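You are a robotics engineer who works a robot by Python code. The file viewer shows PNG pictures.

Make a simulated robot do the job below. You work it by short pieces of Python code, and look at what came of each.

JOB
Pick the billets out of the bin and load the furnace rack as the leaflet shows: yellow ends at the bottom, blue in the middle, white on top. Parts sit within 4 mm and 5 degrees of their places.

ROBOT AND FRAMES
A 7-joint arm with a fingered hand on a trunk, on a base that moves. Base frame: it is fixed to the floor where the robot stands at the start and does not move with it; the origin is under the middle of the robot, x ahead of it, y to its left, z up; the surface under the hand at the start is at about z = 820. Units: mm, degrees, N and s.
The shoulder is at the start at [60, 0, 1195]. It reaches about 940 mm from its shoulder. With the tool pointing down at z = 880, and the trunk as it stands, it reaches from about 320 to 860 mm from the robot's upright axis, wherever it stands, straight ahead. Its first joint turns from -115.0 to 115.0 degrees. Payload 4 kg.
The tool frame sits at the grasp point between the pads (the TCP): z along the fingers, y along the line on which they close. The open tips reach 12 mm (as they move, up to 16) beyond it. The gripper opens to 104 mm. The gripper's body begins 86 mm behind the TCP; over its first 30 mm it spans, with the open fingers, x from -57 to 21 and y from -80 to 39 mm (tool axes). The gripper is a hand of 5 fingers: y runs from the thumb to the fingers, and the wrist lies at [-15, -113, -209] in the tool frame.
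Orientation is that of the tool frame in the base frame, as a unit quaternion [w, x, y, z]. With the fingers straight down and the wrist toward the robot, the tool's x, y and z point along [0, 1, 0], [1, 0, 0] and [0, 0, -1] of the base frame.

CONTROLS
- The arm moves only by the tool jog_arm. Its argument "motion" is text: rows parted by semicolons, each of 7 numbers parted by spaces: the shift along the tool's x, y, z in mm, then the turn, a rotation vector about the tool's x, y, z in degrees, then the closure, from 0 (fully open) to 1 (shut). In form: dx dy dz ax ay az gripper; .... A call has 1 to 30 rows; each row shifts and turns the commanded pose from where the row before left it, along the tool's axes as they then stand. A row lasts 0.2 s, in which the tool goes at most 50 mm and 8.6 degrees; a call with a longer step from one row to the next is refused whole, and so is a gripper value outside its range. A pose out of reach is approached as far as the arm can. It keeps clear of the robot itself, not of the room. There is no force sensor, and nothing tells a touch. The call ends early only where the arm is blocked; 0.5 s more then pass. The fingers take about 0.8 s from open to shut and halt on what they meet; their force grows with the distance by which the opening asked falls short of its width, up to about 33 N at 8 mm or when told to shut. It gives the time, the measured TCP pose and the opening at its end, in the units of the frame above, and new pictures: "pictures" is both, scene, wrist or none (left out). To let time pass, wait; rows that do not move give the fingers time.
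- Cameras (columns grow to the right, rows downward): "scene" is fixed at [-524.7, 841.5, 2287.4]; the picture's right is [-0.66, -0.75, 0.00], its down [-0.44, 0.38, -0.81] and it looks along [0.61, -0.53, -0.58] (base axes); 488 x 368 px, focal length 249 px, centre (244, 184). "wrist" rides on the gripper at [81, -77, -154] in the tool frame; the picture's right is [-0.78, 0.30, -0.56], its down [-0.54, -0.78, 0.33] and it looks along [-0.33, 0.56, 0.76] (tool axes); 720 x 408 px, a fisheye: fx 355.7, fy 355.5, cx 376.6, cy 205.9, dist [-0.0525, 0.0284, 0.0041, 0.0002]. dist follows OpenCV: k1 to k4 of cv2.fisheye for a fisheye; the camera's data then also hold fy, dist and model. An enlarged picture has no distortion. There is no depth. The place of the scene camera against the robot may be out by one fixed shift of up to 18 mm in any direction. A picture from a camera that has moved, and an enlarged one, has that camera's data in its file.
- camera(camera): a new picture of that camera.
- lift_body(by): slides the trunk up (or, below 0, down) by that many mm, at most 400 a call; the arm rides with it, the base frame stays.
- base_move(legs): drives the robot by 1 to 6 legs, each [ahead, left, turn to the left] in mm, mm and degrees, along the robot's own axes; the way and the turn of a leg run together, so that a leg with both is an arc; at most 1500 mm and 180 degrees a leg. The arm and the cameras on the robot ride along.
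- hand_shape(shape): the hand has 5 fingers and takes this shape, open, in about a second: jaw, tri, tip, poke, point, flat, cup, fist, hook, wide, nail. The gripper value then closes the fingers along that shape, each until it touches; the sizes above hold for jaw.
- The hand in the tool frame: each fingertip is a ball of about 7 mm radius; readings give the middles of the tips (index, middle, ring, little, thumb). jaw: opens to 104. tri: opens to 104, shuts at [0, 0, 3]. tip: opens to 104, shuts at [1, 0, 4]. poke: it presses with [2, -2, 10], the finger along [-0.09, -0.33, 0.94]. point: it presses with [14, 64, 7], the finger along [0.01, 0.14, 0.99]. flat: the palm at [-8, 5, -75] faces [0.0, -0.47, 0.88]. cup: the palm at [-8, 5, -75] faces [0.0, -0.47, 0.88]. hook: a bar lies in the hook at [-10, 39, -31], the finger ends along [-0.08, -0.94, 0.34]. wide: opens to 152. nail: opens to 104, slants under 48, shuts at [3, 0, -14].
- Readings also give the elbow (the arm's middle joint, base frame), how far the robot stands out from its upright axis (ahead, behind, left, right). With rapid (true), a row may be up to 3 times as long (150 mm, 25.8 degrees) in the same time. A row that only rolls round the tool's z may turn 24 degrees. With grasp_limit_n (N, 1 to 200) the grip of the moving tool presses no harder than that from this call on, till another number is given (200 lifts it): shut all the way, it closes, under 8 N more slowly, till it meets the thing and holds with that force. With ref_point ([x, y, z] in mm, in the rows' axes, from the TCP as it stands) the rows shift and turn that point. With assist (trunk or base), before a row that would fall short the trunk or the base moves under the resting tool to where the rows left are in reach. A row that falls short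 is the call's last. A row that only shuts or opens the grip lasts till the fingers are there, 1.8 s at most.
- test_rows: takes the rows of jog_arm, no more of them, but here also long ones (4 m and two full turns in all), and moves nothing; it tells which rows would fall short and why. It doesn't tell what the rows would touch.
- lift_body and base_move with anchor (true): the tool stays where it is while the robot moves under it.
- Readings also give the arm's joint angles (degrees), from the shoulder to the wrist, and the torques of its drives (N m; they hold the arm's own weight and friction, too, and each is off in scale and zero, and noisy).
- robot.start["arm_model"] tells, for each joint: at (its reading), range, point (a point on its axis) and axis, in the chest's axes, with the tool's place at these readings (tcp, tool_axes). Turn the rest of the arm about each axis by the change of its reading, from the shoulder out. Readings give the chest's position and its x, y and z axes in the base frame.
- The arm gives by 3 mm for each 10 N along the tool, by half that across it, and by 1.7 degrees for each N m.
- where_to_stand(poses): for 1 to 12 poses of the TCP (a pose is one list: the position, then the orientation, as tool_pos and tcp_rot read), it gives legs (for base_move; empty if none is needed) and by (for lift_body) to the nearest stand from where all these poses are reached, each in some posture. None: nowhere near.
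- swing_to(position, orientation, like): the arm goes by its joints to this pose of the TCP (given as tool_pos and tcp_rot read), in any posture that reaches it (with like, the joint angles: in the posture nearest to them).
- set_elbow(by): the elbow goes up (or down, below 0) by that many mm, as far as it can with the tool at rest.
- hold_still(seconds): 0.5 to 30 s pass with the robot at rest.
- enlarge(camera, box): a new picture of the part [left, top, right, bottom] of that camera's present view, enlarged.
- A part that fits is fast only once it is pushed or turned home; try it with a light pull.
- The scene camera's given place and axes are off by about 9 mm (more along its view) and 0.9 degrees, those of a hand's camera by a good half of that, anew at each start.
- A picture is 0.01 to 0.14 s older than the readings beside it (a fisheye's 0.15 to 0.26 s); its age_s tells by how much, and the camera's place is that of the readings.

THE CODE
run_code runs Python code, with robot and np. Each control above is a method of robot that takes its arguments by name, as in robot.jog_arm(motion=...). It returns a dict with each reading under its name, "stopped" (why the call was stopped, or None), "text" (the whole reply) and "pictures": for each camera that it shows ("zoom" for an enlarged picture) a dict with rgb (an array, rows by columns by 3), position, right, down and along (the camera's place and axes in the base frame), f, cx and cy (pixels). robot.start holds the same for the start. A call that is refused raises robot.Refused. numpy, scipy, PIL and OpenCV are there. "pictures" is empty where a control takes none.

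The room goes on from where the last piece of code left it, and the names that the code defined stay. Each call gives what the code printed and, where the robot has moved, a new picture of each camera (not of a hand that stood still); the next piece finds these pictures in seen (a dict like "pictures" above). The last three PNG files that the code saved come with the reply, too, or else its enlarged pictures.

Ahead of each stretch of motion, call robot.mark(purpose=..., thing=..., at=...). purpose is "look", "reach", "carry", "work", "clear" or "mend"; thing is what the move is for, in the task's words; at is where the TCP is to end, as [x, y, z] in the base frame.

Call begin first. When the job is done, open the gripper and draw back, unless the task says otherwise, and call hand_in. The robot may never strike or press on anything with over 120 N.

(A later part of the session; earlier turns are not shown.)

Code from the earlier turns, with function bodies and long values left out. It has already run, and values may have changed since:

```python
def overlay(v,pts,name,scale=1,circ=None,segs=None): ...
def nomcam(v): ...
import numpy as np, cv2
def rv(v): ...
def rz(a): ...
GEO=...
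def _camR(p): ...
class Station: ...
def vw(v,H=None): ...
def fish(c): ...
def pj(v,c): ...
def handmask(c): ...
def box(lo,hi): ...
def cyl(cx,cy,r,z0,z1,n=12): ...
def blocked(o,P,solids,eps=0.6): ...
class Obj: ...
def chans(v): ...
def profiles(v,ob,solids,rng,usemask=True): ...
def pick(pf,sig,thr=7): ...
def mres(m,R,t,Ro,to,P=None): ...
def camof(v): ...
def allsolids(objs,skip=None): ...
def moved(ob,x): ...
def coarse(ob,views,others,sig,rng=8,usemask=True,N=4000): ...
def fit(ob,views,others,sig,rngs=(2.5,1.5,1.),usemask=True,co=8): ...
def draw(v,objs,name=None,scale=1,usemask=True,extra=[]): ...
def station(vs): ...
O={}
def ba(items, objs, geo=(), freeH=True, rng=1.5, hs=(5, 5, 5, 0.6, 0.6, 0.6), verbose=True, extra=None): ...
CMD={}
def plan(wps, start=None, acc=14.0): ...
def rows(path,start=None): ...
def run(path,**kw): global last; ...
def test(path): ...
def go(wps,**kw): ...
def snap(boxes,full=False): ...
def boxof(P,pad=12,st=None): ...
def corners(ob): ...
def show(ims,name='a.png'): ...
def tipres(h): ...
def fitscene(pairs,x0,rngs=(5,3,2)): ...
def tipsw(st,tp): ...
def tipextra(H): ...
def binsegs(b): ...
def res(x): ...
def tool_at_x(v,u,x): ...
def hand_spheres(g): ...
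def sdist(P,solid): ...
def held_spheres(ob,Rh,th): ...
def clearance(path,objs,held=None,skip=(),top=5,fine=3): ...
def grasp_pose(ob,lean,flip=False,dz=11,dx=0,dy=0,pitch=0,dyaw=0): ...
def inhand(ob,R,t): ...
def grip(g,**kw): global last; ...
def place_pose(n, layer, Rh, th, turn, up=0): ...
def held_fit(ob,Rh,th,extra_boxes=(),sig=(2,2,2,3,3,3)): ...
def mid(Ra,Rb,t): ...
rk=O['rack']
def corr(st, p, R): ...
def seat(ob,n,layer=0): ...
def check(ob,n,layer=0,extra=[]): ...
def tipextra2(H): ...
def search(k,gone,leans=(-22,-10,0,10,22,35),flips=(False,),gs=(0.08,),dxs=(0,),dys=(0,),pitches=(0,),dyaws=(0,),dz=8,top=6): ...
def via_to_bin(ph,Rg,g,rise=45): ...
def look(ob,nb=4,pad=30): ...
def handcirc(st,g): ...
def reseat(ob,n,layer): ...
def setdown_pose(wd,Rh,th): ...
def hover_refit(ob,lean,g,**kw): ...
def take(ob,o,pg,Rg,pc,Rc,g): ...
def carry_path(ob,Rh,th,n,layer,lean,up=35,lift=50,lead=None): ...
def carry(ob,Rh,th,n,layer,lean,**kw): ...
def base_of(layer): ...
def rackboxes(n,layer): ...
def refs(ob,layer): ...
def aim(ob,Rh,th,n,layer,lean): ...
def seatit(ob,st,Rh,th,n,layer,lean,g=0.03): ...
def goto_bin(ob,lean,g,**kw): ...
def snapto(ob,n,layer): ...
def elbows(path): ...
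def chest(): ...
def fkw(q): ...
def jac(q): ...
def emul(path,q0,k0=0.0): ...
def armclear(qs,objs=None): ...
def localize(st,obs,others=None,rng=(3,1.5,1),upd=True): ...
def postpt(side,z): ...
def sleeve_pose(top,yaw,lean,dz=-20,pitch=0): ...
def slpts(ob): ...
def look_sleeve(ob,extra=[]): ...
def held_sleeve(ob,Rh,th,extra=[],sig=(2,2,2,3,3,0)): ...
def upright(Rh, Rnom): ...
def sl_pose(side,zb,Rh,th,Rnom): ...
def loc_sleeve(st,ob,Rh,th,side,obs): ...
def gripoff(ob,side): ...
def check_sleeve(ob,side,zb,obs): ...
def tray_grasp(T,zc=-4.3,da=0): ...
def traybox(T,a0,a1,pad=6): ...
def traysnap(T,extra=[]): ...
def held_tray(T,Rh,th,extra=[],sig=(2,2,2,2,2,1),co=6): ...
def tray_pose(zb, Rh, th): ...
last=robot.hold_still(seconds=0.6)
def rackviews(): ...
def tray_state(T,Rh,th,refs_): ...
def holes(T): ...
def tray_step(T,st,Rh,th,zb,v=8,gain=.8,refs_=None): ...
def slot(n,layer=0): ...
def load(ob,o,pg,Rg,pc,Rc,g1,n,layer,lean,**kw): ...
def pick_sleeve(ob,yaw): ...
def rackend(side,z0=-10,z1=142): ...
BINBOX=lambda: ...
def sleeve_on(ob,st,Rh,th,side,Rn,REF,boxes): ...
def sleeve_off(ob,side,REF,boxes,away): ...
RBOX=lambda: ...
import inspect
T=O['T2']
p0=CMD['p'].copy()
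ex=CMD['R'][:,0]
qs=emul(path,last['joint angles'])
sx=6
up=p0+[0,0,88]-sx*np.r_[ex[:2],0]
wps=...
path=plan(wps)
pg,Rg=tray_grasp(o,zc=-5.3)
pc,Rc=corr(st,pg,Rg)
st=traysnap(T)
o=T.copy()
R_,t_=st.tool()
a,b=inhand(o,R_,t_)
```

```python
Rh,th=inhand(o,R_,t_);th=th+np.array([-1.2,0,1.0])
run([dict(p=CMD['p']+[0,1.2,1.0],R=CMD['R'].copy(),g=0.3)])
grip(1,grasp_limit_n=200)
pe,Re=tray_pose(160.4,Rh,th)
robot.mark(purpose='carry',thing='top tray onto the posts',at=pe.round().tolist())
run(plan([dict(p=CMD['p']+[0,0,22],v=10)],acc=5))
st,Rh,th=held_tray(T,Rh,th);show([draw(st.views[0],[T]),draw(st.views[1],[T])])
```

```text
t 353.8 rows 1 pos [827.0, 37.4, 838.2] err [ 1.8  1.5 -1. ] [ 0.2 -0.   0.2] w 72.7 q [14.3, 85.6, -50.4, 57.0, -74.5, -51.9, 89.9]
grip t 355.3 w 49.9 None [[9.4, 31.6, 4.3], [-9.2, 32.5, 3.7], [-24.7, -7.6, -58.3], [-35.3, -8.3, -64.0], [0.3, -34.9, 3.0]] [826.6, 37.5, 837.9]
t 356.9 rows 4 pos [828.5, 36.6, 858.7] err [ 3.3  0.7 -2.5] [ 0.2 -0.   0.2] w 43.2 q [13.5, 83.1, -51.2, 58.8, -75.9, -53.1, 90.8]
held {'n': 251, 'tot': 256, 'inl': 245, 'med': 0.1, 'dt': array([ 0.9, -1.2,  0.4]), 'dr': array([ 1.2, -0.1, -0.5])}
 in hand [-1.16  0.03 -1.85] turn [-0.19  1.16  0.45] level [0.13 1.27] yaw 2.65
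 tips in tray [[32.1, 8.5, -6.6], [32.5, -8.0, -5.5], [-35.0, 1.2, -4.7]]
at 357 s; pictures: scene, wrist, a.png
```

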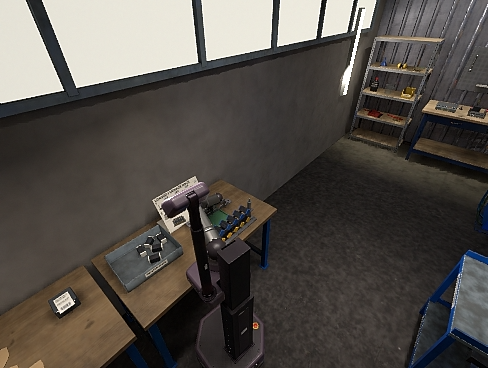

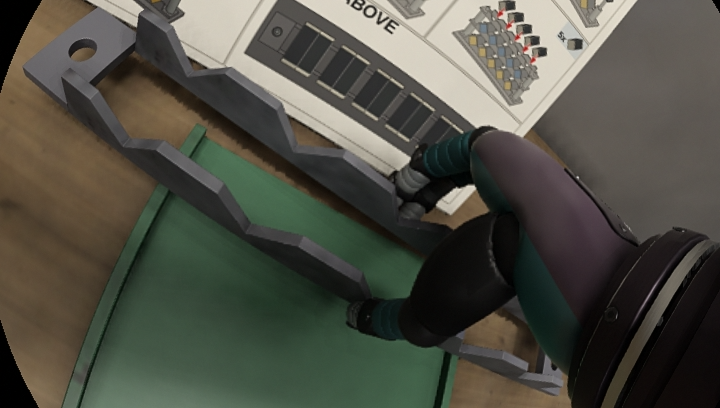

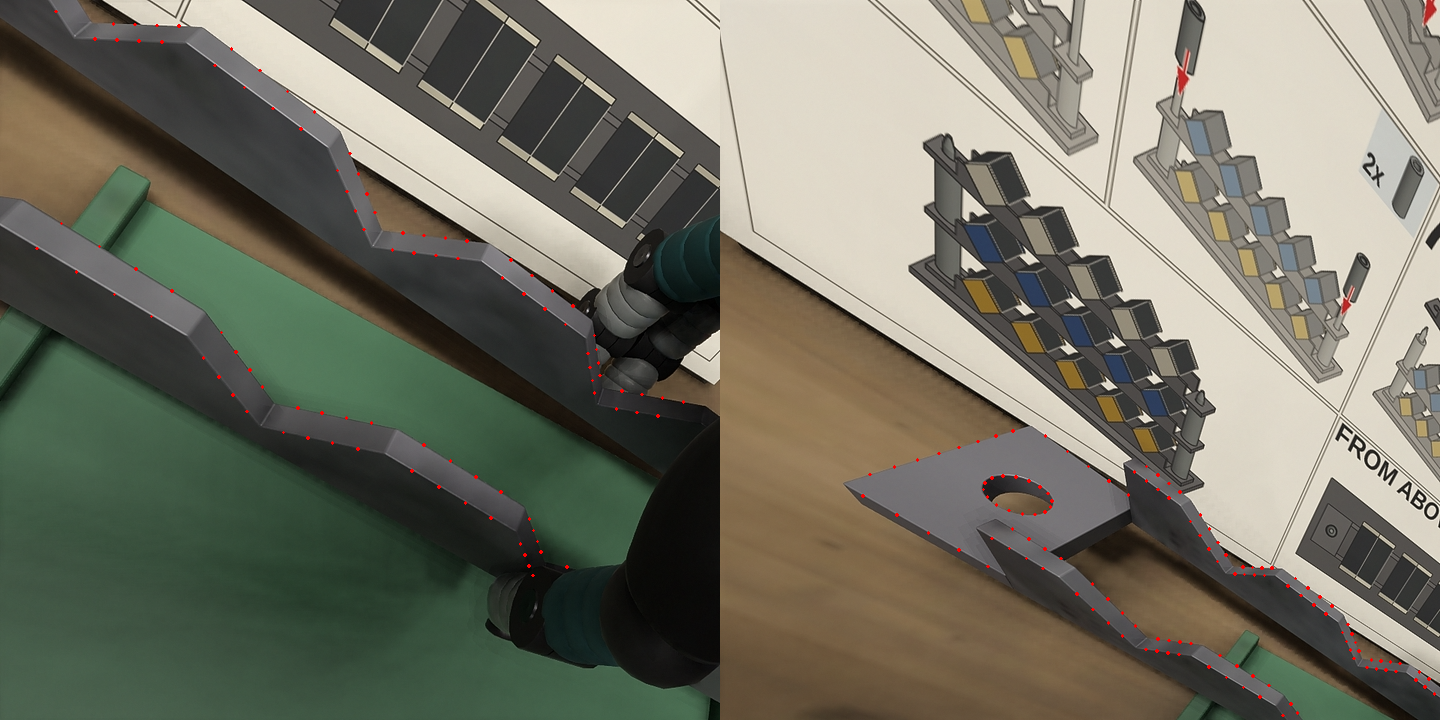

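```python
ph,Rp=tray_pose(GEO['post']+22,Rh,th);p0=CMD['p'].copy();e=st.tool()[1]-p0;print(e)
pc,Rc=corr(st,ph,Rp);pc=ph-np.array([1.5,0.5,-2.0])
wps=[dict(p=p0+[-12,0,60],v=25,b=30),dict(p=[745,28,1088],R=mid(CMD['R'],Rc,.6),v=40,b=80),dict(p=[pc[0]+25,pc[1]+2,1085],R=Rc,v=36,b=30),dict(p=pc,R=Rc,v=20)]
path=plan(wps,acc=7)
c=clearance(path,O,held=(T,Rh,th,.5));print(len(path),c)
tx=test(path+[dict(p=pc+[0,0,-54],R=Rc,g=1)]);print(tx.split('\n')[0])
qs=emul(path,last['joint angles']);print(armclear(qs));print(np.round(qs[-1]))
print([np.round(r['p']).tolist() for r in path])
```

```text
[ 4.1   0.87 -3.13]
17 [(31.0, 'rack', 'held', 16), (35.3, 'table', 'held', 0), (35.8, 'table', 'middle', 0), (40.1, 'leaf', 'middle', 0), (41.4, 'leaf', 'held', 0)]
every row is in reach
[(83, 'rack', 0), (92, 'T1', 0), (97, 'Sb', 0)]
[ 15.  49. -67. 102. -93. -78.  61.]
[[824.0, 36.0, 868.0], [821.0, 36.0, 882.0], [817.0, 36.0, 902.0], [811.0, 35.0, 925.0], [803.0, 35.0, 947.0], [793.0, 34.0, 972.0], [780.0, 32.0, 1002.0], [763.0, 30.0, 1037.0], [738.0, 28.0, 1066.0], [706.0, 25.0, 1081.0], [672.0, 23.0, 1087.0], [638.0, 20.0, 1086.0], [610.0, 18.0, 1086.0], [587.0, 16.0, 1082.0], [570.0, 15.0, 1075.0], [559.0, 14.0, 1068.0], [554.0, 14.0, 1064.0]]
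at 357 s; pictures: scene, wrist
```

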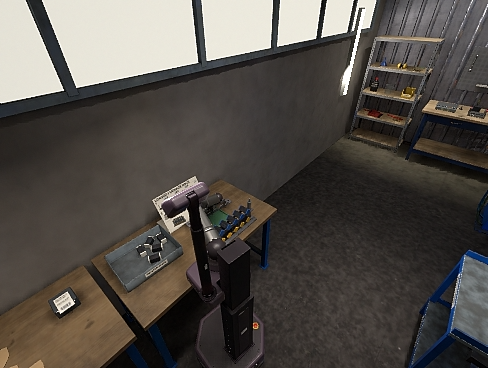

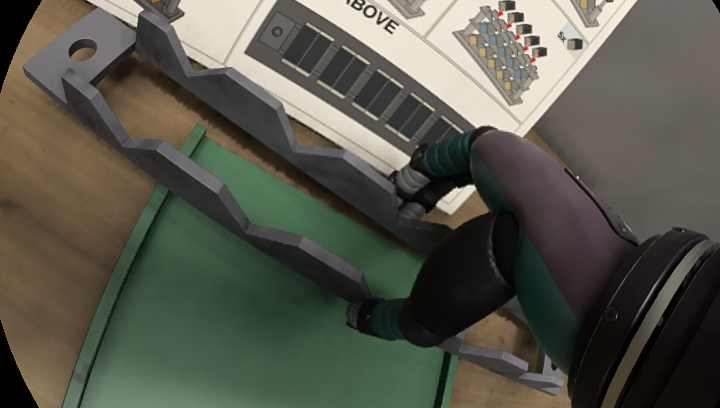

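```python
run(path)
def rackviews(): return [rackend(1,60,195),rackend(-1,60,195)]
TREF=[rk,O['T1']]+[O[k] for k in('B5','B1','B2','B3','B4')]
st,Rh,th=tray_state(T,Rh,th,TREF)
show([draw(st.views[3],O.values()),draw(st.views[4],O.values())])
```

```text
t 360.7 rows 17 pos [559.2, 13.7, 1062.3] err [ 5.2 -0.1 -1.4] [ 0.6 -0.   0.3] w 42.5 q [14.9, 50.5, -67.3, 100.8, -92.4, -79.1, 61.5]
held {'n': 255, 'tot': 260, 'inl': 248, 'med': 0.09, 'dt': array([-0.1, -0.2, -0.6]), 'dr': array([ 0.7,  0.3, -0.2])}
 in hand [-1.31 -0.06 -1.26] turn [0.16 0.75 0.17] level [-0.09  0.99] yaw 7.58
 tips in tray [[32.2, 8.7, -6.1], [32.6, -7.8, -4.8], [-34.9, 1.2, -4.2]]
loc [ 0.07 -1.88  0.9   0.1  -0.22  0.12] 586 0.14 {'B5': 0.0, 'B1': 0.1, 'B2': 0.1, 'B3': -0.5, 'B4': 0.1}
holes vs posts (across, along, underside height): left [  2.8  -3.1 218.8] right [  3.1  -3.  210.9]
at 361 s; pictures: scene, wrist, a.png
```

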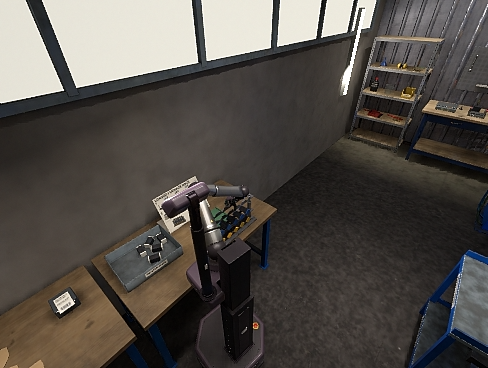

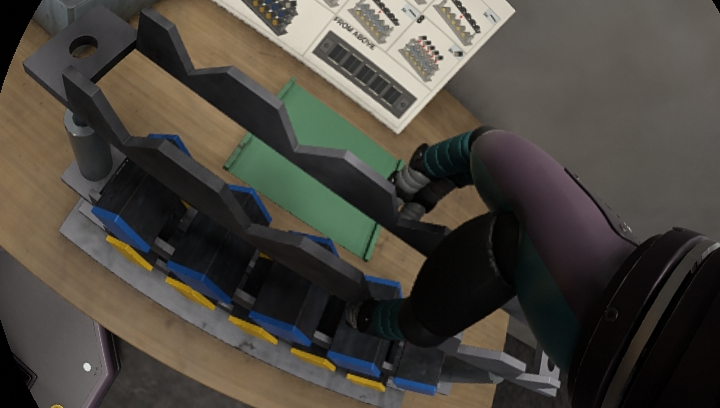

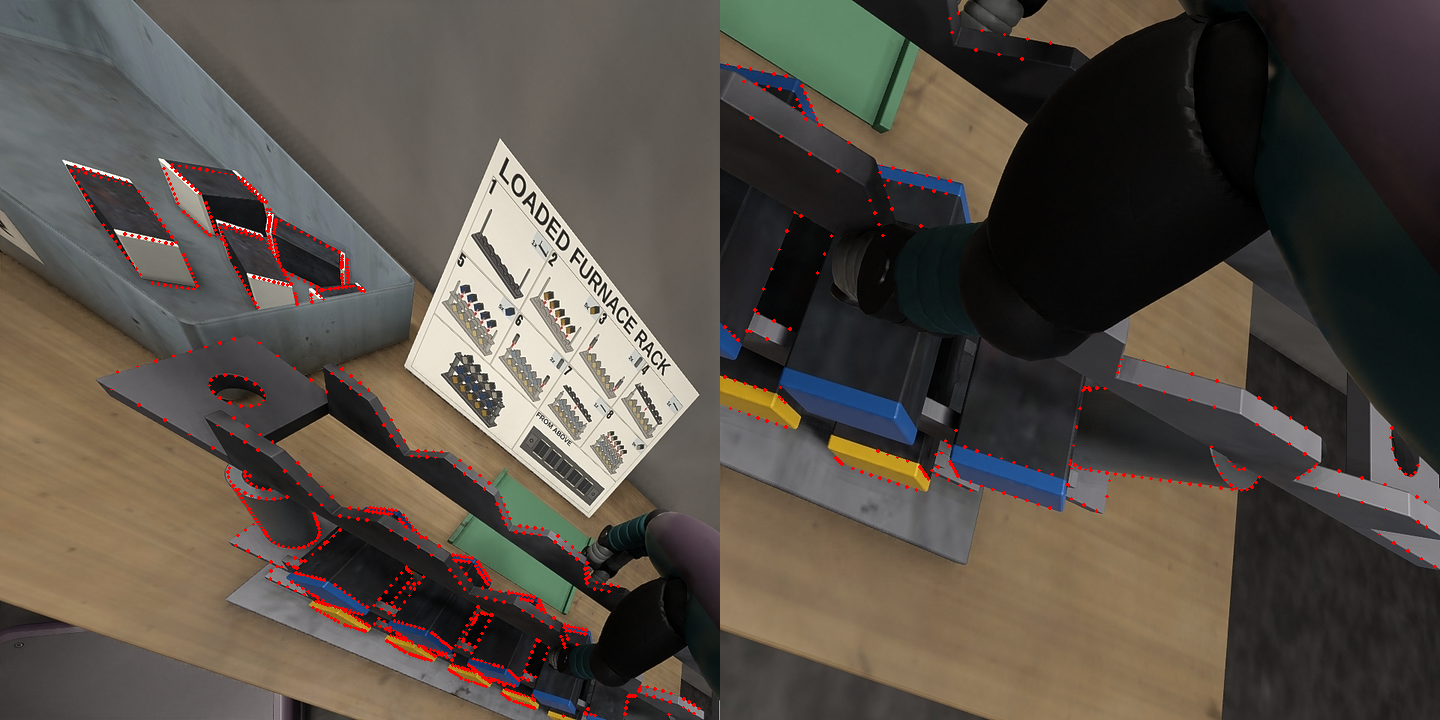

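```python
def rbox(y0,y1,z0,z1,x=42): return boxof(np.array([[x_,y,z] for x_ in(-x,x) for y in(y0,y1) for z in(z0,z1)])@rk.R.T+rk.t,5)
def rackviews(): return [rbox(120,228,0,165,32),rbox(-20,120,0,140),rbox(-228,-60,0,165,38)]
print(rackviews())
st,Rh,th=tray_state(T,Rh,th,TREF)
show([draw(st.views[3],O.values()),draw(st.views[5],O.values())])
```

```text
[[np.float64(28.30092326410403), np.float64(61.605695153116784), np.float64(210.3049605126307), np.float64(273.55466082504336)], [np.float64(138.97119895821587), np.float64(148.02069875613586), np.float64(360.05917462790035), np.float64(352.501099414292)], [np.float64(290.3712920580613), np.float64(268.55566416881896), np.float64(526.3441248257917), np.float64(408.0)]]
held {'n': 253, 'tot': 260, 'inl': 247, 'med': 0.08, 'dt': array([-0., -0., -0.]), 'dr': array([-0.,  0., -0.])}
 in hand [-1.32 -0.08 -1.26] turn [ 0.01 -0.    0.01] level [-0.09  0.99] yaw 7.58
 tips in tray [[32.2, 8.7, -6.1], [32.6, -7.8, -4.8], [-34.8, 1.2, -4.2]]
loc [ 0.09 -1.88  0.68  0.06 -0.21  0.08] 644 0.1 {'B5': -0.0, 'B1': -0.0, 'B2': -0.1, 'B3': -0.1, 'B4': -0.1}
holes vs posts (across, along, underside height): left [  2.9  -3.1 218.5] right [  3.   -3.  210.9]
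at 361 s; pictures: a.png
```

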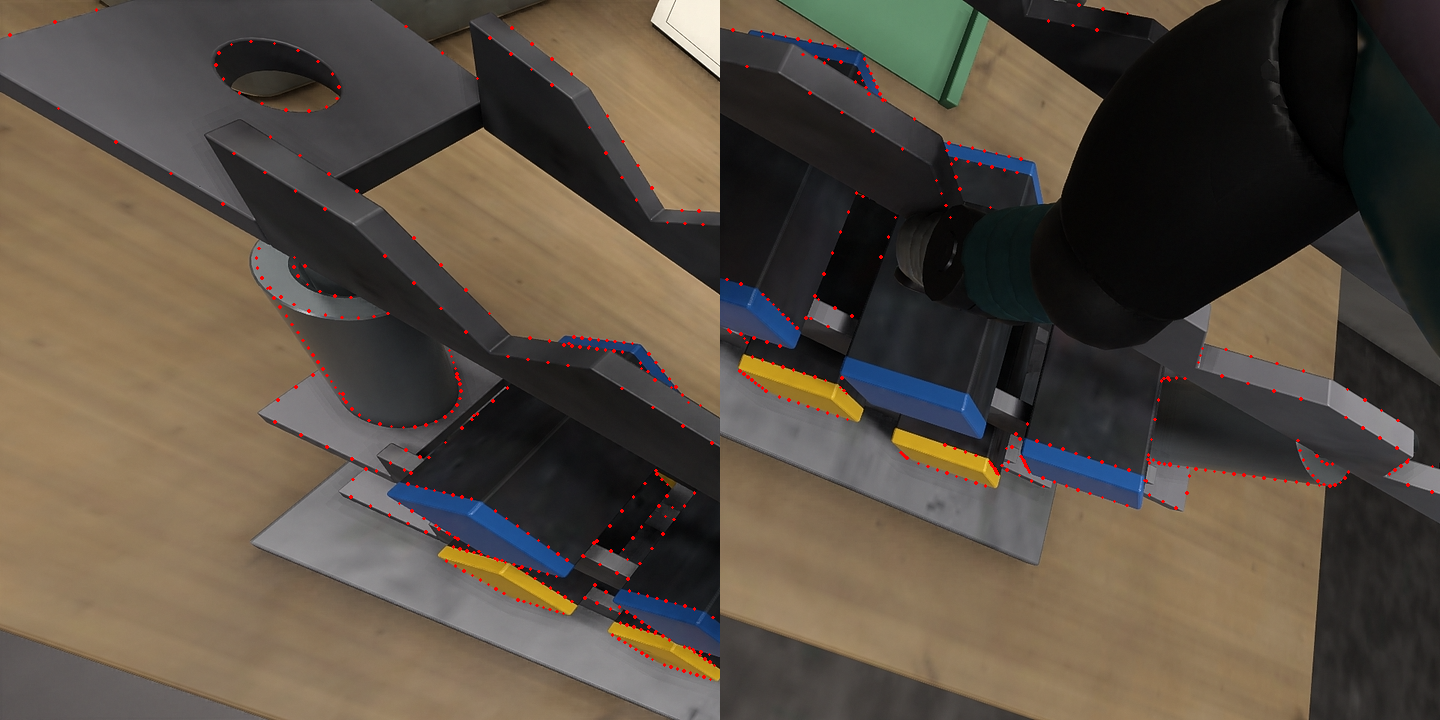

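```python
st,Rh,th=tray_step(T,st,Rh,th,GEO['post']+4,v=8,gain=.9)
show([draw(st.views[3],O.values()),draw(st.views[5],O.values())])
```

```text
t 362.2 rows 5 pos [555.8, 15.6, 1043.2] err [ 4.9 -0.7 -2.1] [0.5 0.1 0.3] w 42.5 q [15.0, 51.7, -66.1, 102.6, -90.6, -77.4, 58.6]
held {'n': 252, 'tot': 256, 'inl': 249, 'med': 0.09, 'dt': array([ 0.2, -0.3, -0.1]), 'dr': array([-0.3, -0. ,  0.6])}
 in hand [-1.62  0.04 -1.15] turn [-0.   -0.32 -0.62] level [-0.41 -0.33] yaw 8.2
 tips in tray [[32.2, 8.7, -5.9], [32.4, -7.8, -4.7], [-34.9, 1.9, -4.1]]
loc [-1.33 -2.36  2.14  0.18 -0.17  0.1 ] 781 0.1 {'B5': -0.1, 'B1': -0.1, 'B2': -0.1, 'B3': -0.1, 'B4': -0.2}
holes vs posts (across, along, underside height): left [ -3.7  -1.5 196.7] right [  0.9  -1.4 197.6]
at 362 s; pictures: scene, wrist, a.png
```

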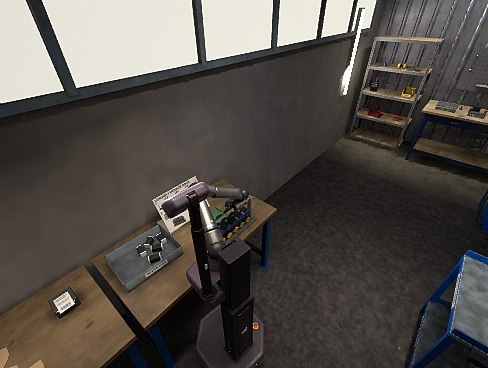

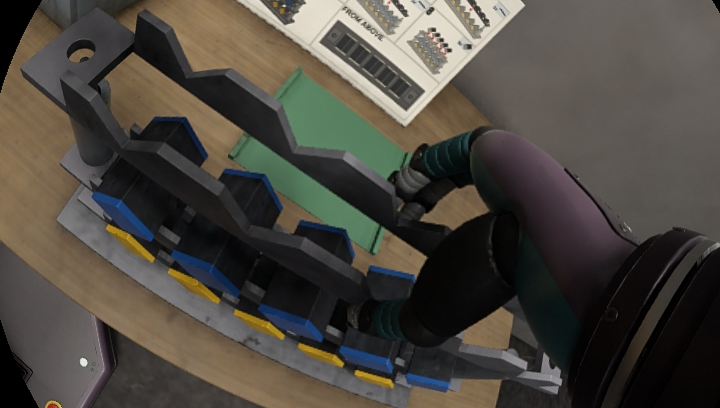

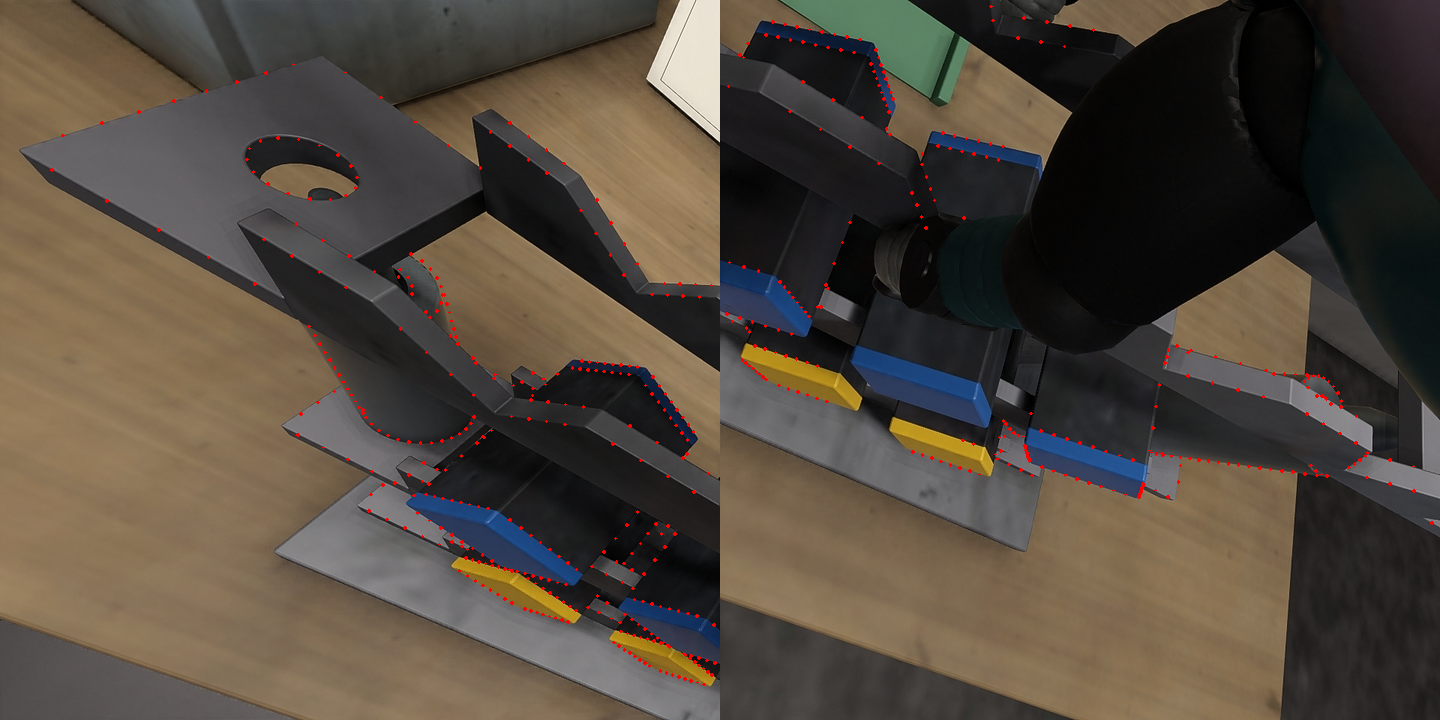

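```python
st,Rh,th=tray_step(T,st,Rh,th,GEO['post']-5,v=4,gain=.9)
show([draw(st.views[3],O.values()),draw(st.views[5],O.values())])
```

```text
t 363.4 rows 4 pos [555.2, 15.4, 1034.5] err [ 3.2 -2.3 -1. ] [0.3 0.  0.3] w 42.5 q [15.1, 52.4, -65.3, 103.4, -89.3, -76.5, 57.7]
held {'n': 254, 'tot': 258, 'inl': 251, 'med': 0.06, 'dt': array([-0. ,  0. ,  0.1]), 'dr': array([0.2, 0. , 0. ])}
 in hand [-1.6  -0.   -1.21] turn [ 0.    0.17 -0.  ] level [-0.26 -0.2 ] yaw 7.63
 tips in tray [[32.2, 8.7, -6.0], [32.5, -7.9, -4.7], [-34.9, 1.9, -4.2]]
loc [-0.    0.16  0.7   0.08 -0.25  0.15] 904 0.12 {'B5': -0.1, 'B1': -0.1, 'B2': -0.1, 'B3': -0.1, 'B4': -0.1}
holes vs posts (across, along, underside height): left [ -0.7   0.8 186.9] right [  0.2   0.8 187.7]
at 363 s; pictures: scene, wrist, a.png
```

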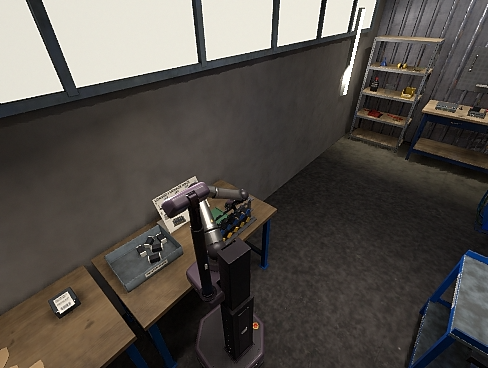

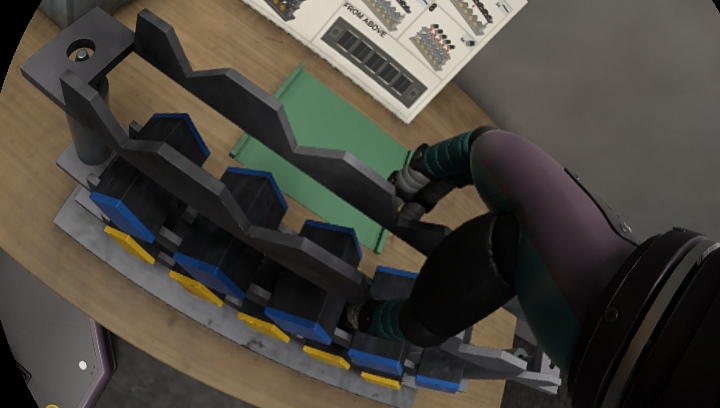

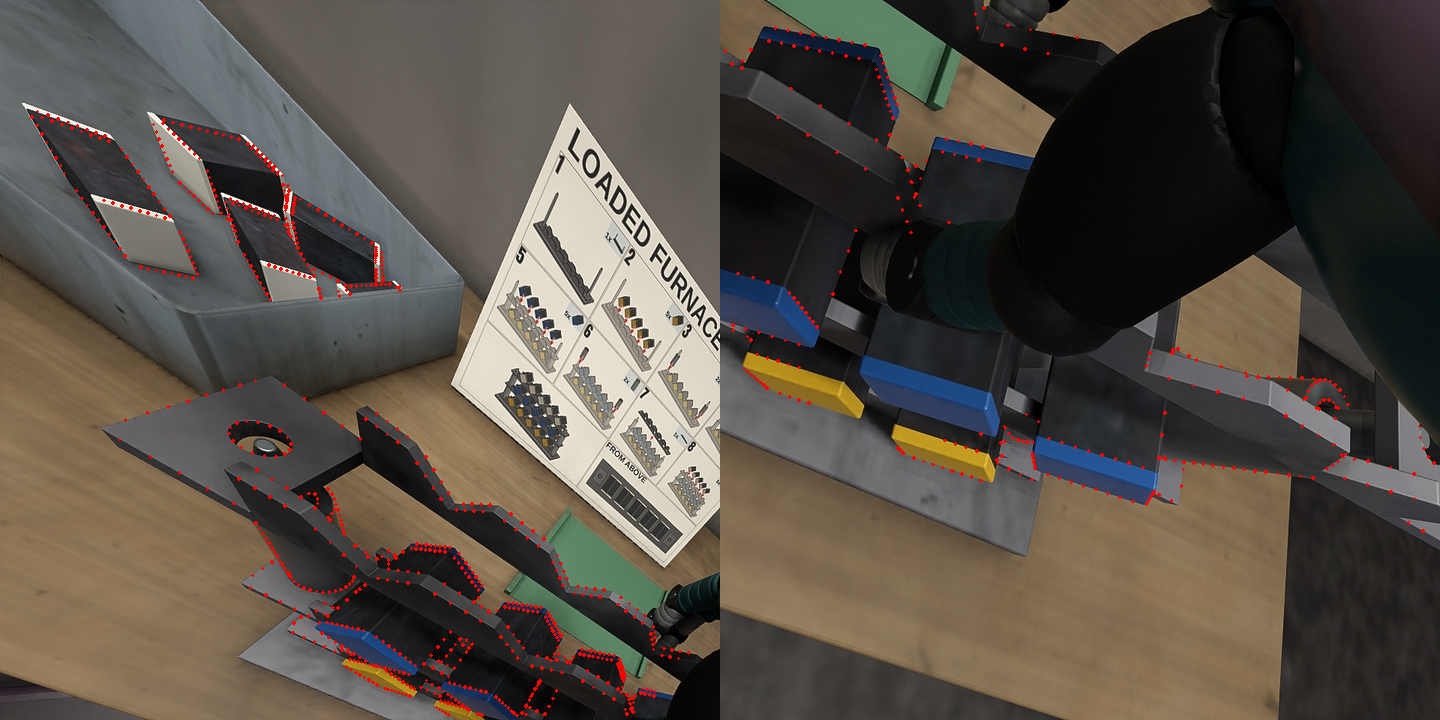

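```python
def rackviews(): return [rbox(120,228,0,150,30),rbox(-20,120,0,140),rbox(-228,-60,0,165,38)]
ph,Rp=tray_pose(160.5,Rh,th);pc,Rc=corr(st,ph,Rp);p0=CMD['p'].copy();print(pc-p0)
pc[0]=p0[0]+0.7;pc[1]=p0[1]-0.5;Rc=mid(CMD['R'],Rc,.7)
run(plan([dict(p=np.r_[pc[:2],p0[2]-4],R=Rc,v=4,b=2),dict(p=pc,v=5)],acc=3))
st,Rh,th=tray_state(T,Rh,th,TREF)
show([draw(st.views[3],O.values()),draw(st.views[5],O.values())])
```

```text
[  0.36  -0.79 -26.78]
t 365.0 rows 6 pos [556.4, 14.6, 1009.1] err [ 3.7 -2.6  0.4] [0.1 0.1 0.2] w 42.6 q [16.5, 55.0, -62.6, 103.6, -86.4, -75.2, 55.3]
held {'n': 244, 'tot': 251, 'inl': 237, 'med': 0.08, 'dt': array([-0.1,  0.3, -0.3]), 'dr': array([0.2, 0.1, 0.1])}
 in hand [-1.3  -0.02 -0.95] turn [ 0.08  0.23 -0.07] level [-0.38 -0.08] yaw 7.6
 tips in tray [[30.9, 9.9, -5.5], [32.8, -6.7, -4.6], [-34.9, 1.6, -4.0]]
loc [-0.57 -0.51  0.57  0.16 -0.19  0.21] 933 0.11 {'B5': 0.1, 'B1': 0.0, 'B2': 0.1, 'B3': 0.3, 'B4': 0.2}
holes vs posts (across, along, underside height): left [  0.   -0.4 161. ] right [  1.2  -0.4 160.4]
at 365 s; pictures: scene, wrist, a.png
```

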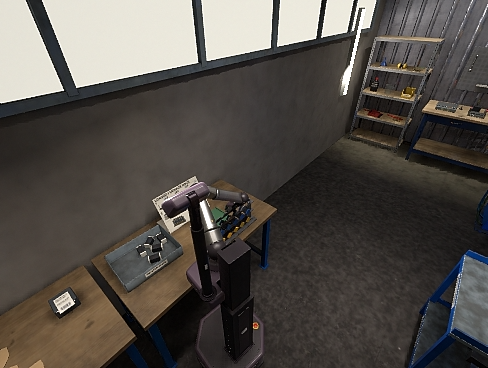

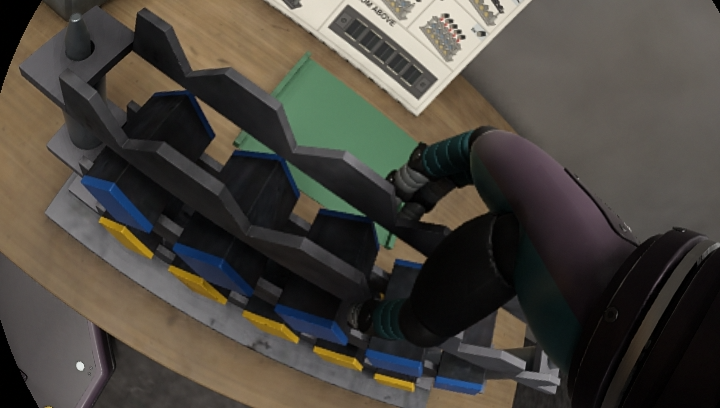

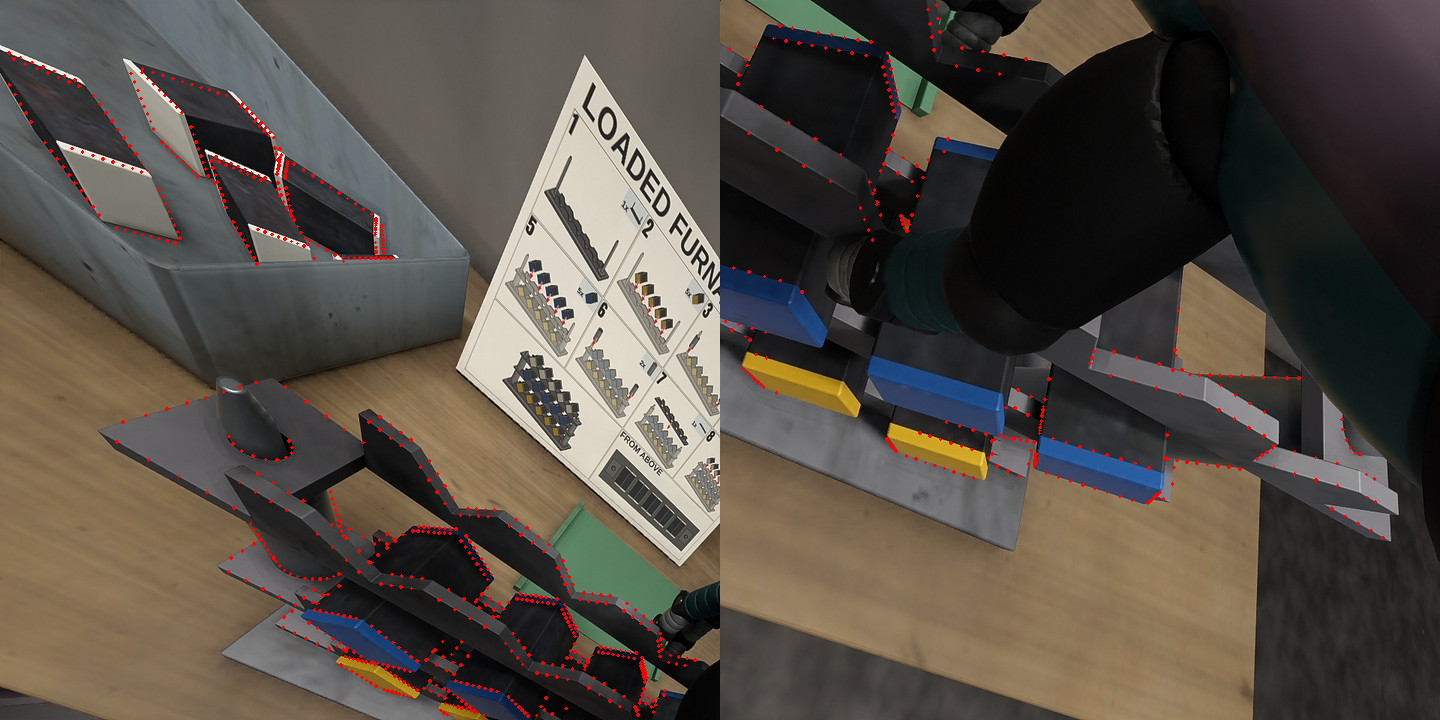

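```python
robot.mark(purpose='clear',thing='top tray',at=(CMD['p']+[0,0,60]).round().tolist())
grip(0.22)
st=traysnap(T,rackviews());localize(st,TREF,rng=(4,2,1));print(fit(T,st.views[:3],O.values(),(2,2,2,2,2,1),co=5));holes(T);print(np.degrees(T.R[2,:2]),T.yaw(),T.t-rk.t)
show([draw(st.views[0],O.values()),draw(st.views[2],O.values())])
gone=[k for k in O if k[0] in 'YB']
search('W1',gone,leans=(-18,0,22,26),top=4);search('W5',gone,leans=(-18,0,22,26),top=4)
search('W2',gone+['W1','W5'],leans=(-18,-15,0,22,26),top=5);search('W3',gone+['W1','W5'],leans=(-18,-15,0,22,26),top=5)
search('W4',gone+['W1','W5','W2','W3'],leans=(-18,-15,-10,0,10,22,26),top=7)
search('W4',gone,leans=(15,22,26),gs=(.04,.1,.14),dys=(-3,0,3),top=7)
```

```text
grip t 366.7 w 81.7 None [[8.6, 48.7, 4.4], [-8.6, 48.5, 3.9], [-25.5, -6.9, -55.4], [-36.7, -7.8, -61.8], [0.2, -49.1, 2.9]] [556.4, 16.5, 1008.8]
loc [-0.19 -0.76  0.05  0.1  -0.21  0.1 ] 920 0.11 {'B5': 0.0, 'B1': 0.0, 'B2': 0.0, 'B3': 0.0, 'B4': -0.0}
{'n': 244, 'tot': 249, 'inl': 237, 'med': 0.07, 'dt': array([-0.1,  0. , -0.2]), 'dr': array([ 0.1, -0.2, -0. ])}
holes vs posts: left [  0.1  -0.4 161. ] right [  1.1  -0.4 160. ]
[0.07 0.09] 7.8025047615012015 [  0.68  -0.21 170.49]
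W1
   (9.3, ('bin', 'middle'), 3.3, 'thumb', {'ln': -18, 'fl': False, 'g': 0.08, 'dx': 0, 'dy': 0, 'pi': 0, 'dw': 0})
   (9.0, ('bin', 'middle'), 3.4, 'index', {'ln': 0, 'fl': False, 'g': 0.08, 'dx': 0, 'dy': 0, 'pi': 0, 'dw': 0})
   (8.5, ('bin', 'middle'), 1.8, 'index', {'ln': 22, 'fl': False, 'g': 0.08, 'dx': 0, 'dy': 0, 'pi': 0, 'dw': 0})
   (8.4, ('bin', 'middle'), 1.2, 'index', {'ln': 26, 'fl': False, 'g': 0.08, 'dx': 0, 'dy': 0, 'pi': 0, 'dw': 0})
W5
   (21.9, ('table', 'middle'), 3.4, 'index', {'ln': 0, 'fl': False, 'g': 0.08, 'dx': 0, 'dy': 0, 'pi': 0, 'dw': 0})
   (19.5, ('table', 'index'), 1.8, 'index', {'ln': 22, 'fl': False, 'g': 0.08, 'dx': 0, 'dy': 0, 'pi': 0, 'dw': 0})
   (19.0, ('table', 'index'), 1.1, 'index', {'ln': 26, 'fl': False, 'g': 0.08, 'dx': 0, 'dy': 0, 'pi': 0, 'dw': 0})
   (18.3, ('W3', 'little'), 3.3, 'thumb', {'ln': -18, 'fl': False, 'g': 0.08, 'dx': 0, 'dy': 0, 'pi': 0, 'dw': 0})
W2
   (-2.8, ('bin', 'index'), 3.3, 'thumb', {'ln': -18, 'fl': False, 'g': 0.08, 'dx': 0, 'dy': 0, 'pi': 0, 'dw': 0})
   (-2.9, ('bin', 'index'), 3.4, 'thumb', {'ln': -15, 'fl': False, 'g': 0.08, 'dx': 0, 'dy': 0, 'pi': 0, 'dw': 0})
   (-3.2, ('bin', 'index'), 3.4, 'index', {'ln': 0, 'fl': False, 'g': 0.08, 'dx': 0, 'dy': 0, 'pi': 0, 'dw': 0})
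   (-10.6, ('bin', 'index'), 1.1, 'index', {'ln': 26, 'fl': False, 'g': 0.08, 'dx': 0, 'dy': 0, 'pi': 0, 'dw': 0})
   (-10.8, ('bin', 'index'), 1.8, 'index', {'ln': 22, 'fl': False, 'g': 0.08, 'dx': 0, 'dy': 0, 'pi': 0, 'dw': 0})
W3
   (11.2, ('W2', 'middle'), 1.2, 'index', {'ln': 26, 'fl': False, 'g': 0.08, 'dx': 0, 'dy': 0, 'pi': 0, 'dw': 0})
   (11.0, ('W2', 'middle'), 1.8, 'index', {'ln': 22, 'fl': False, 'g': 0.08, 'dx': 0, 'dy': 0, 'pi': 0, 'dw': 0})
   (10.8, ('W2', 'middle'), 3.4, 'index', {'ln': 0, 'fl': False, 'g': 0.08, 'dx': 0, 'dy': 0, 'pi': 0, 'dw': 0})
   (8.4, ('W2', 'middle'), 3.4, 'thumb', {'ln': -15, 'fl': False, 'g': 0.08, 'dx': 0, 'dy': 0, 'pi': 0, 'dw': 0})
   (7.2, ('W2', 'middle'), 3.3, 'thumb', {'ln': -18, 'fl': False, 'g': 0.08, 'dx': 0, 'dy': 0, 'pi': 0, 'dw': 0})
W4
   (7.5, ('bin', 'middle'), 1.8, 'index', {'ln': 22, 'fl': False, 'g': 0.08, 'dx': 0, 'dy': 0, 'pi': 0, 'dw': 0})
   (7.4, ('bin', 'middle'), 1.2, 'index', {'ln': 26, 'fl': False, 'g': 0.08, 'dx': 0, 'dy': 0, 'pi': 0, 'dw': 0})
   (-2.5, ('bin', 'little'), 2.6, 'index', {'ln': 10, 'fl': False, 'g': 0.08, 'dx': 0, 'dy': 0, 'pi': 0, 'dw': 0})
   (-8.8, ('bin', 'ring'), 3.5, 'thumb', {'ln': -10, 'fl': False, 'g': 0.08, 'dx': 0, 'dy': 0, 'pi': 0, 'dw': 0})
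   (-10.1, ('bin', 'little'), 3.4, 'index', {'ln': 0, 'fl': False, 'g': 0.08, 'dx': 0, 'dy': 0, 'pi': 0, 'dw': 0})
   (-11.1, ('bin', 'ring'), 3.3, 'thumb', {'ln': -18, 'fl': False, 'g': 0.08, 'dx': 0, 'dy': 0, 'pi': 0, 'dw': 0})
   (-11.3, ('bin', 'ring'), 3.4, 'thumb', {'ln': -15, 'fl': False, 'g': 0.08, 'dx': 0, 'dy': 0, 'pi': 0, 'dw': 0})
W4
   (9.3, ('W3', 'thumb'), -0.1, 'index', {'ln': 22, 'fl': False, 'g': 0.14, 'dx': 0, 'dy': 0, 'pi': 0, 'dw': 0})
   (8.3, ('bin', 'middle'), 1.2, 'index', {'ln': 22, 'fl': False, 'g': 0.1, 'dx': 0, 'dy': 0, 'pi': 0, 'dw': 0})
   (8.3, ('W3', 'thumb'), -3.1, 'index', {'ln': 22, 'fl': False, 'g': 0.14, 'dx': 0, 'dy': -3, 'pi': 0, 'dw': 0})
   (8.0, ('W3', 'thumb'), -1.7, 'index', {'ln': 22, 'fl': False, 'g': 0.1, 'dx': 0, 'dy': -3, 'pi': 0, 'dw': 0})
   (7.9, ('W3', 'thumb'), -0.4, 'index', {'ln': 26, 'fl': False, 'g': 0.14, 'dx': 0, 'dy': 0, 'pi': 0, 'dw': 0})
   (7.8, ('W3', 'thumb'), 0.3, 'index', {'ln': 22, 'fl': False, 'g': 0.04, 'dx': 0, 'dy': -3, 'pi': 0, 'dw': 0})
   (7.5, ('W3', 'thumb'), 0.6, 'index', {'ln': 26, 'fl': False, 'g': 0.1, 'dx': 0, 'dy': 0, 'pi': 0, 'dw': 0})
at 367 s; pictures: scene, wrist, a.png
```

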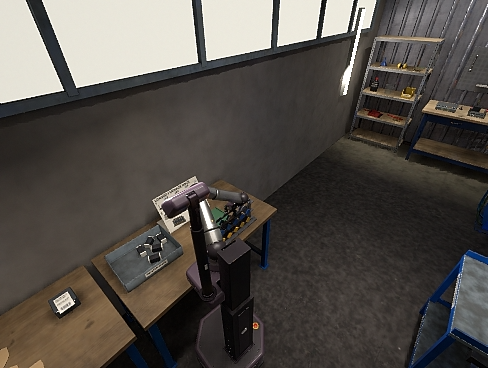

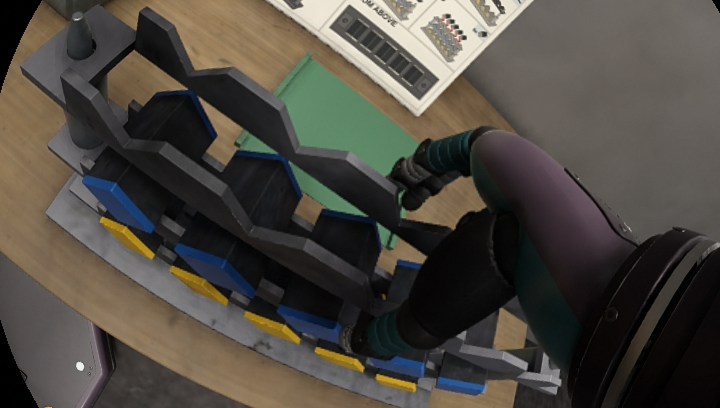

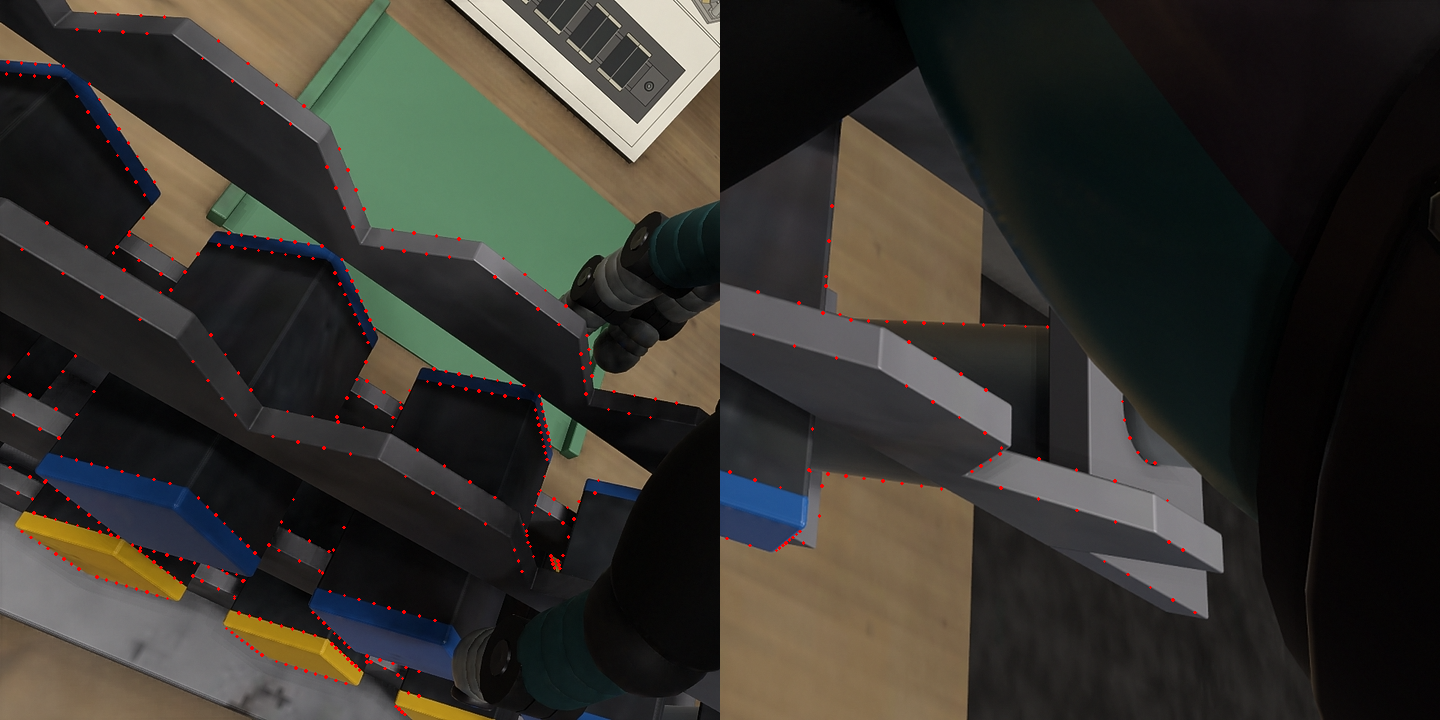

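```python
T.R=rz(T.yaw());T.t[2]=rk.t[2]+170.4
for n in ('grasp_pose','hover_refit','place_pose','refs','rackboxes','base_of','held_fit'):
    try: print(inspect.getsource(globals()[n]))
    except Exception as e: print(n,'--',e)
b=O['bin'];print(b.t,b.yaw(),{k:v for k,v in vars(b).items() if not hasattr(v,'shape') or np.size(v)<10})
for k in ('W1','W2','W3','W4','W5'): print(k,(b.R.T@(O[k].t-b.t)).round(1),round(O[k].yaw()-b.yaw(),1))
search('W2',gone+['W1','W5','W3','W4'],leans=(-25,-18,-10,0),gs=(.04,.12),dxs=(-8,0,8),dys=(-3,0),pitches=(-10,0,10),dyaws=(0,),top=14)
```

```text
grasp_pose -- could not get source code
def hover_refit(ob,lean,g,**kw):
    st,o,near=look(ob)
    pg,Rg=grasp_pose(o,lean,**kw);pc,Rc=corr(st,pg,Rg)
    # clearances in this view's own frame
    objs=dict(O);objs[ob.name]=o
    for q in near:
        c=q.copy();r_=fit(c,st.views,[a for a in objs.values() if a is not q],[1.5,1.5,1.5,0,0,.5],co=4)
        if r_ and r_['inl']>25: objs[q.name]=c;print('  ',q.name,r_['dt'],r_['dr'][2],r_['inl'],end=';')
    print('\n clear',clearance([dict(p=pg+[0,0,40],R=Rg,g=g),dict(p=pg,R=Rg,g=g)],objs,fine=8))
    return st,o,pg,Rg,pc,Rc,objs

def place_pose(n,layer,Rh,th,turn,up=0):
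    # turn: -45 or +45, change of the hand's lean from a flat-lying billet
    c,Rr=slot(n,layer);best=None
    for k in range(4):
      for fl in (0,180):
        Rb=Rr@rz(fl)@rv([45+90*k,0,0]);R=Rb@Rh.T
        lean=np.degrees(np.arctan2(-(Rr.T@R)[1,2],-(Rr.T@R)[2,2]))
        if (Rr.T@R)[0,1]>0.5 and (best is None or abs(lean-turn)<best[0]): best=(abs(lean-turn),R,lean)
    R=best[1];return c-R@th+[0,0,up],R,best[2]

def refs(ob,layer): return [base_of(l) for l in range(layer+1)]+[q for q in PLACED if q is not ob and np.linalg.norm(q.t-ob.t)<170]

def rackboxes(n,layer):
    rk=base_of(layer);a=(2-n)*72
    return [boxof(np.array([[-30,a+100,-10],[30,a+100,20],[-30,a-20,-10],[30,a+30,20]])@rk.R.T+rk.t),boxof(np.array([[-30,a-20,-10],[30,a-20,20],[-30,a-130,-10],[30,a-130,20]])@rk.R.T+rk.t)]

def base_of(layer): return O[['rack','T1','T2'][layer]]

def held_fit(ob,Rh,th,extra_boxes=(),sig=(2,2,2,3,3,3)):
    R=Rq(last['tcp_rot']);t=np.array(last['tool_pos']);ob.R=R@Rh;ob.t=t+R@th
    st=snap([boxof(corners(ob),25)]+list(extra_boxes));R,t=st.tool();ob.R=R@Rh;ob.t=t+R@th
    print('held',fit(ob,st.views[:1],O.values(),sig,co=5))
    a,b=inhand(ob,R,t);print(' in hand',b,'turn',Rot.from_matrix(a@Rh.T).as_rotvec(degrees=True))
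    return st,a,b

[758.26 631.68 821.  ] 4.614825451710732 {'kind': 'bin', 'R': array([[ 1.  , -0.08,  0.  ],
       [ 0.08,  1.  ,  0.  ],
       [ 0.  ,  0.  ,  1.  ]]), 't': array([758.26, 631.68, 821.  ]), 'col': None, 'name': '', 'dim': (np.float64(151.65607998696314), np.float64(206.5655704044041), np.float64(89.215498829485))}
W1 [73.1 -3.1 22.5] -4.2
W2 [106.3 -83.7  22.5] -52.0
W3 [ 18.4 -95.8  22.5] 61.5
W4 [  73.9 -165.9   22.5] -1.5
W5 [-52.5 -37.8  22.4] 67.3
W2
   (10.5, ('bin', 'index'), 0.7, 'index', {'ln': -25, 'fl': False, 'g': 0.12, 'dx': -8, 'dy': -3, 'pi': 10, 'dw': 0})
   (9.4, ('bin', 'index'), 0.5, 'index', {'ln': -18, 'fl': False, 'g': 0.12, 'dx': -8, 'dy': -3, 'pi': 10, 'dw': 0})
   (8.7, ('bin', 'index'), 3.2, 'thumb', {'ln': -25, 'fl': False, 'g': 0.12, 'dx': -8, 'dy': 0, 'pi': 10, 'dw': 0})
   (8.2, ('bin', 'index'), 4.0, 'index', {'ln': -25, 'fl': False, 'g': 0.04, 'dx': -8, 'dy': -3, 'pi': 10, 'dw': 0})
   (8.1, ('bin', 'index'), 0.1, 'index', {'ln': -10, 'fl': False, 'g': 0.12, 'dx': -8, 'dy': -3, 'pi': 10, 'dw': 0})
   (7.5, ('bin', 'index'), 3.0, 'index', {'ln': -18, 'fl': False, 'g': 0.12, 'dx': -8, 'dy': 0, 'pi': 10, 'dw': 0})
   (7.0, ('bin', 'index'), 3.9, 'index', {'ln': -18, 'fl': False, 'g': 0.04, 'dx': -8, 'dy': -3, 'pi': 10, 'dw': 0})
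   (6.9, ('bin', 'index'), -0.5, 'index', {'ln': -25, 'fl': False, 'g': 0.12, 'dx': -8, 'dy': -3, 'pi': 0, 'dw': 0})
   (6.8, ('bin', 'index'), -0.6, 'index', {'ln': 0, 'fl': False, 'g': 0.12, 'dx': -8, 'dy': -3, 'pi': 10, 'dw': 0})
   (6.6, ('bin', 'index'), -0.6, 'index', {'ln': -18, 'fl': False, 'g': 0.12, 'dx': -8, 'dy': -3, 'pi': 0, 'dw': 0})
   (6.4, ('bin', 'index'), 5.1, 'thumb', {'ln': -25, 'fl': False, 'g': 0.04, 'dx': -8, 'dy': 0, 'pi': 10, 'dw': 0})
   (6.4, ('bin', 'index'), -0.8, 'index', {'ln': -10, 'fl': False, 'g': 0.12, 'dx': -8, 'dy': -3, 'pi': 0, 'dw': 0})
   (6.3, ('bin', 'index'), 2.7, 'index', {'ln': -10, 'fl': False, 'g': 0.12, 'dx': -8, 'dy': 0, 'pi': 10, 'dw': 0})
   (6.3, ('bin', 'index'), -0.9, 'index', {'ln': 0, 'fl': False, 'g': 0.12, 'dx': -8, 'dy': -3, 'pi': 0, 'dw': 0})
at 367 s; pictures: none, as the robot has not moved
```

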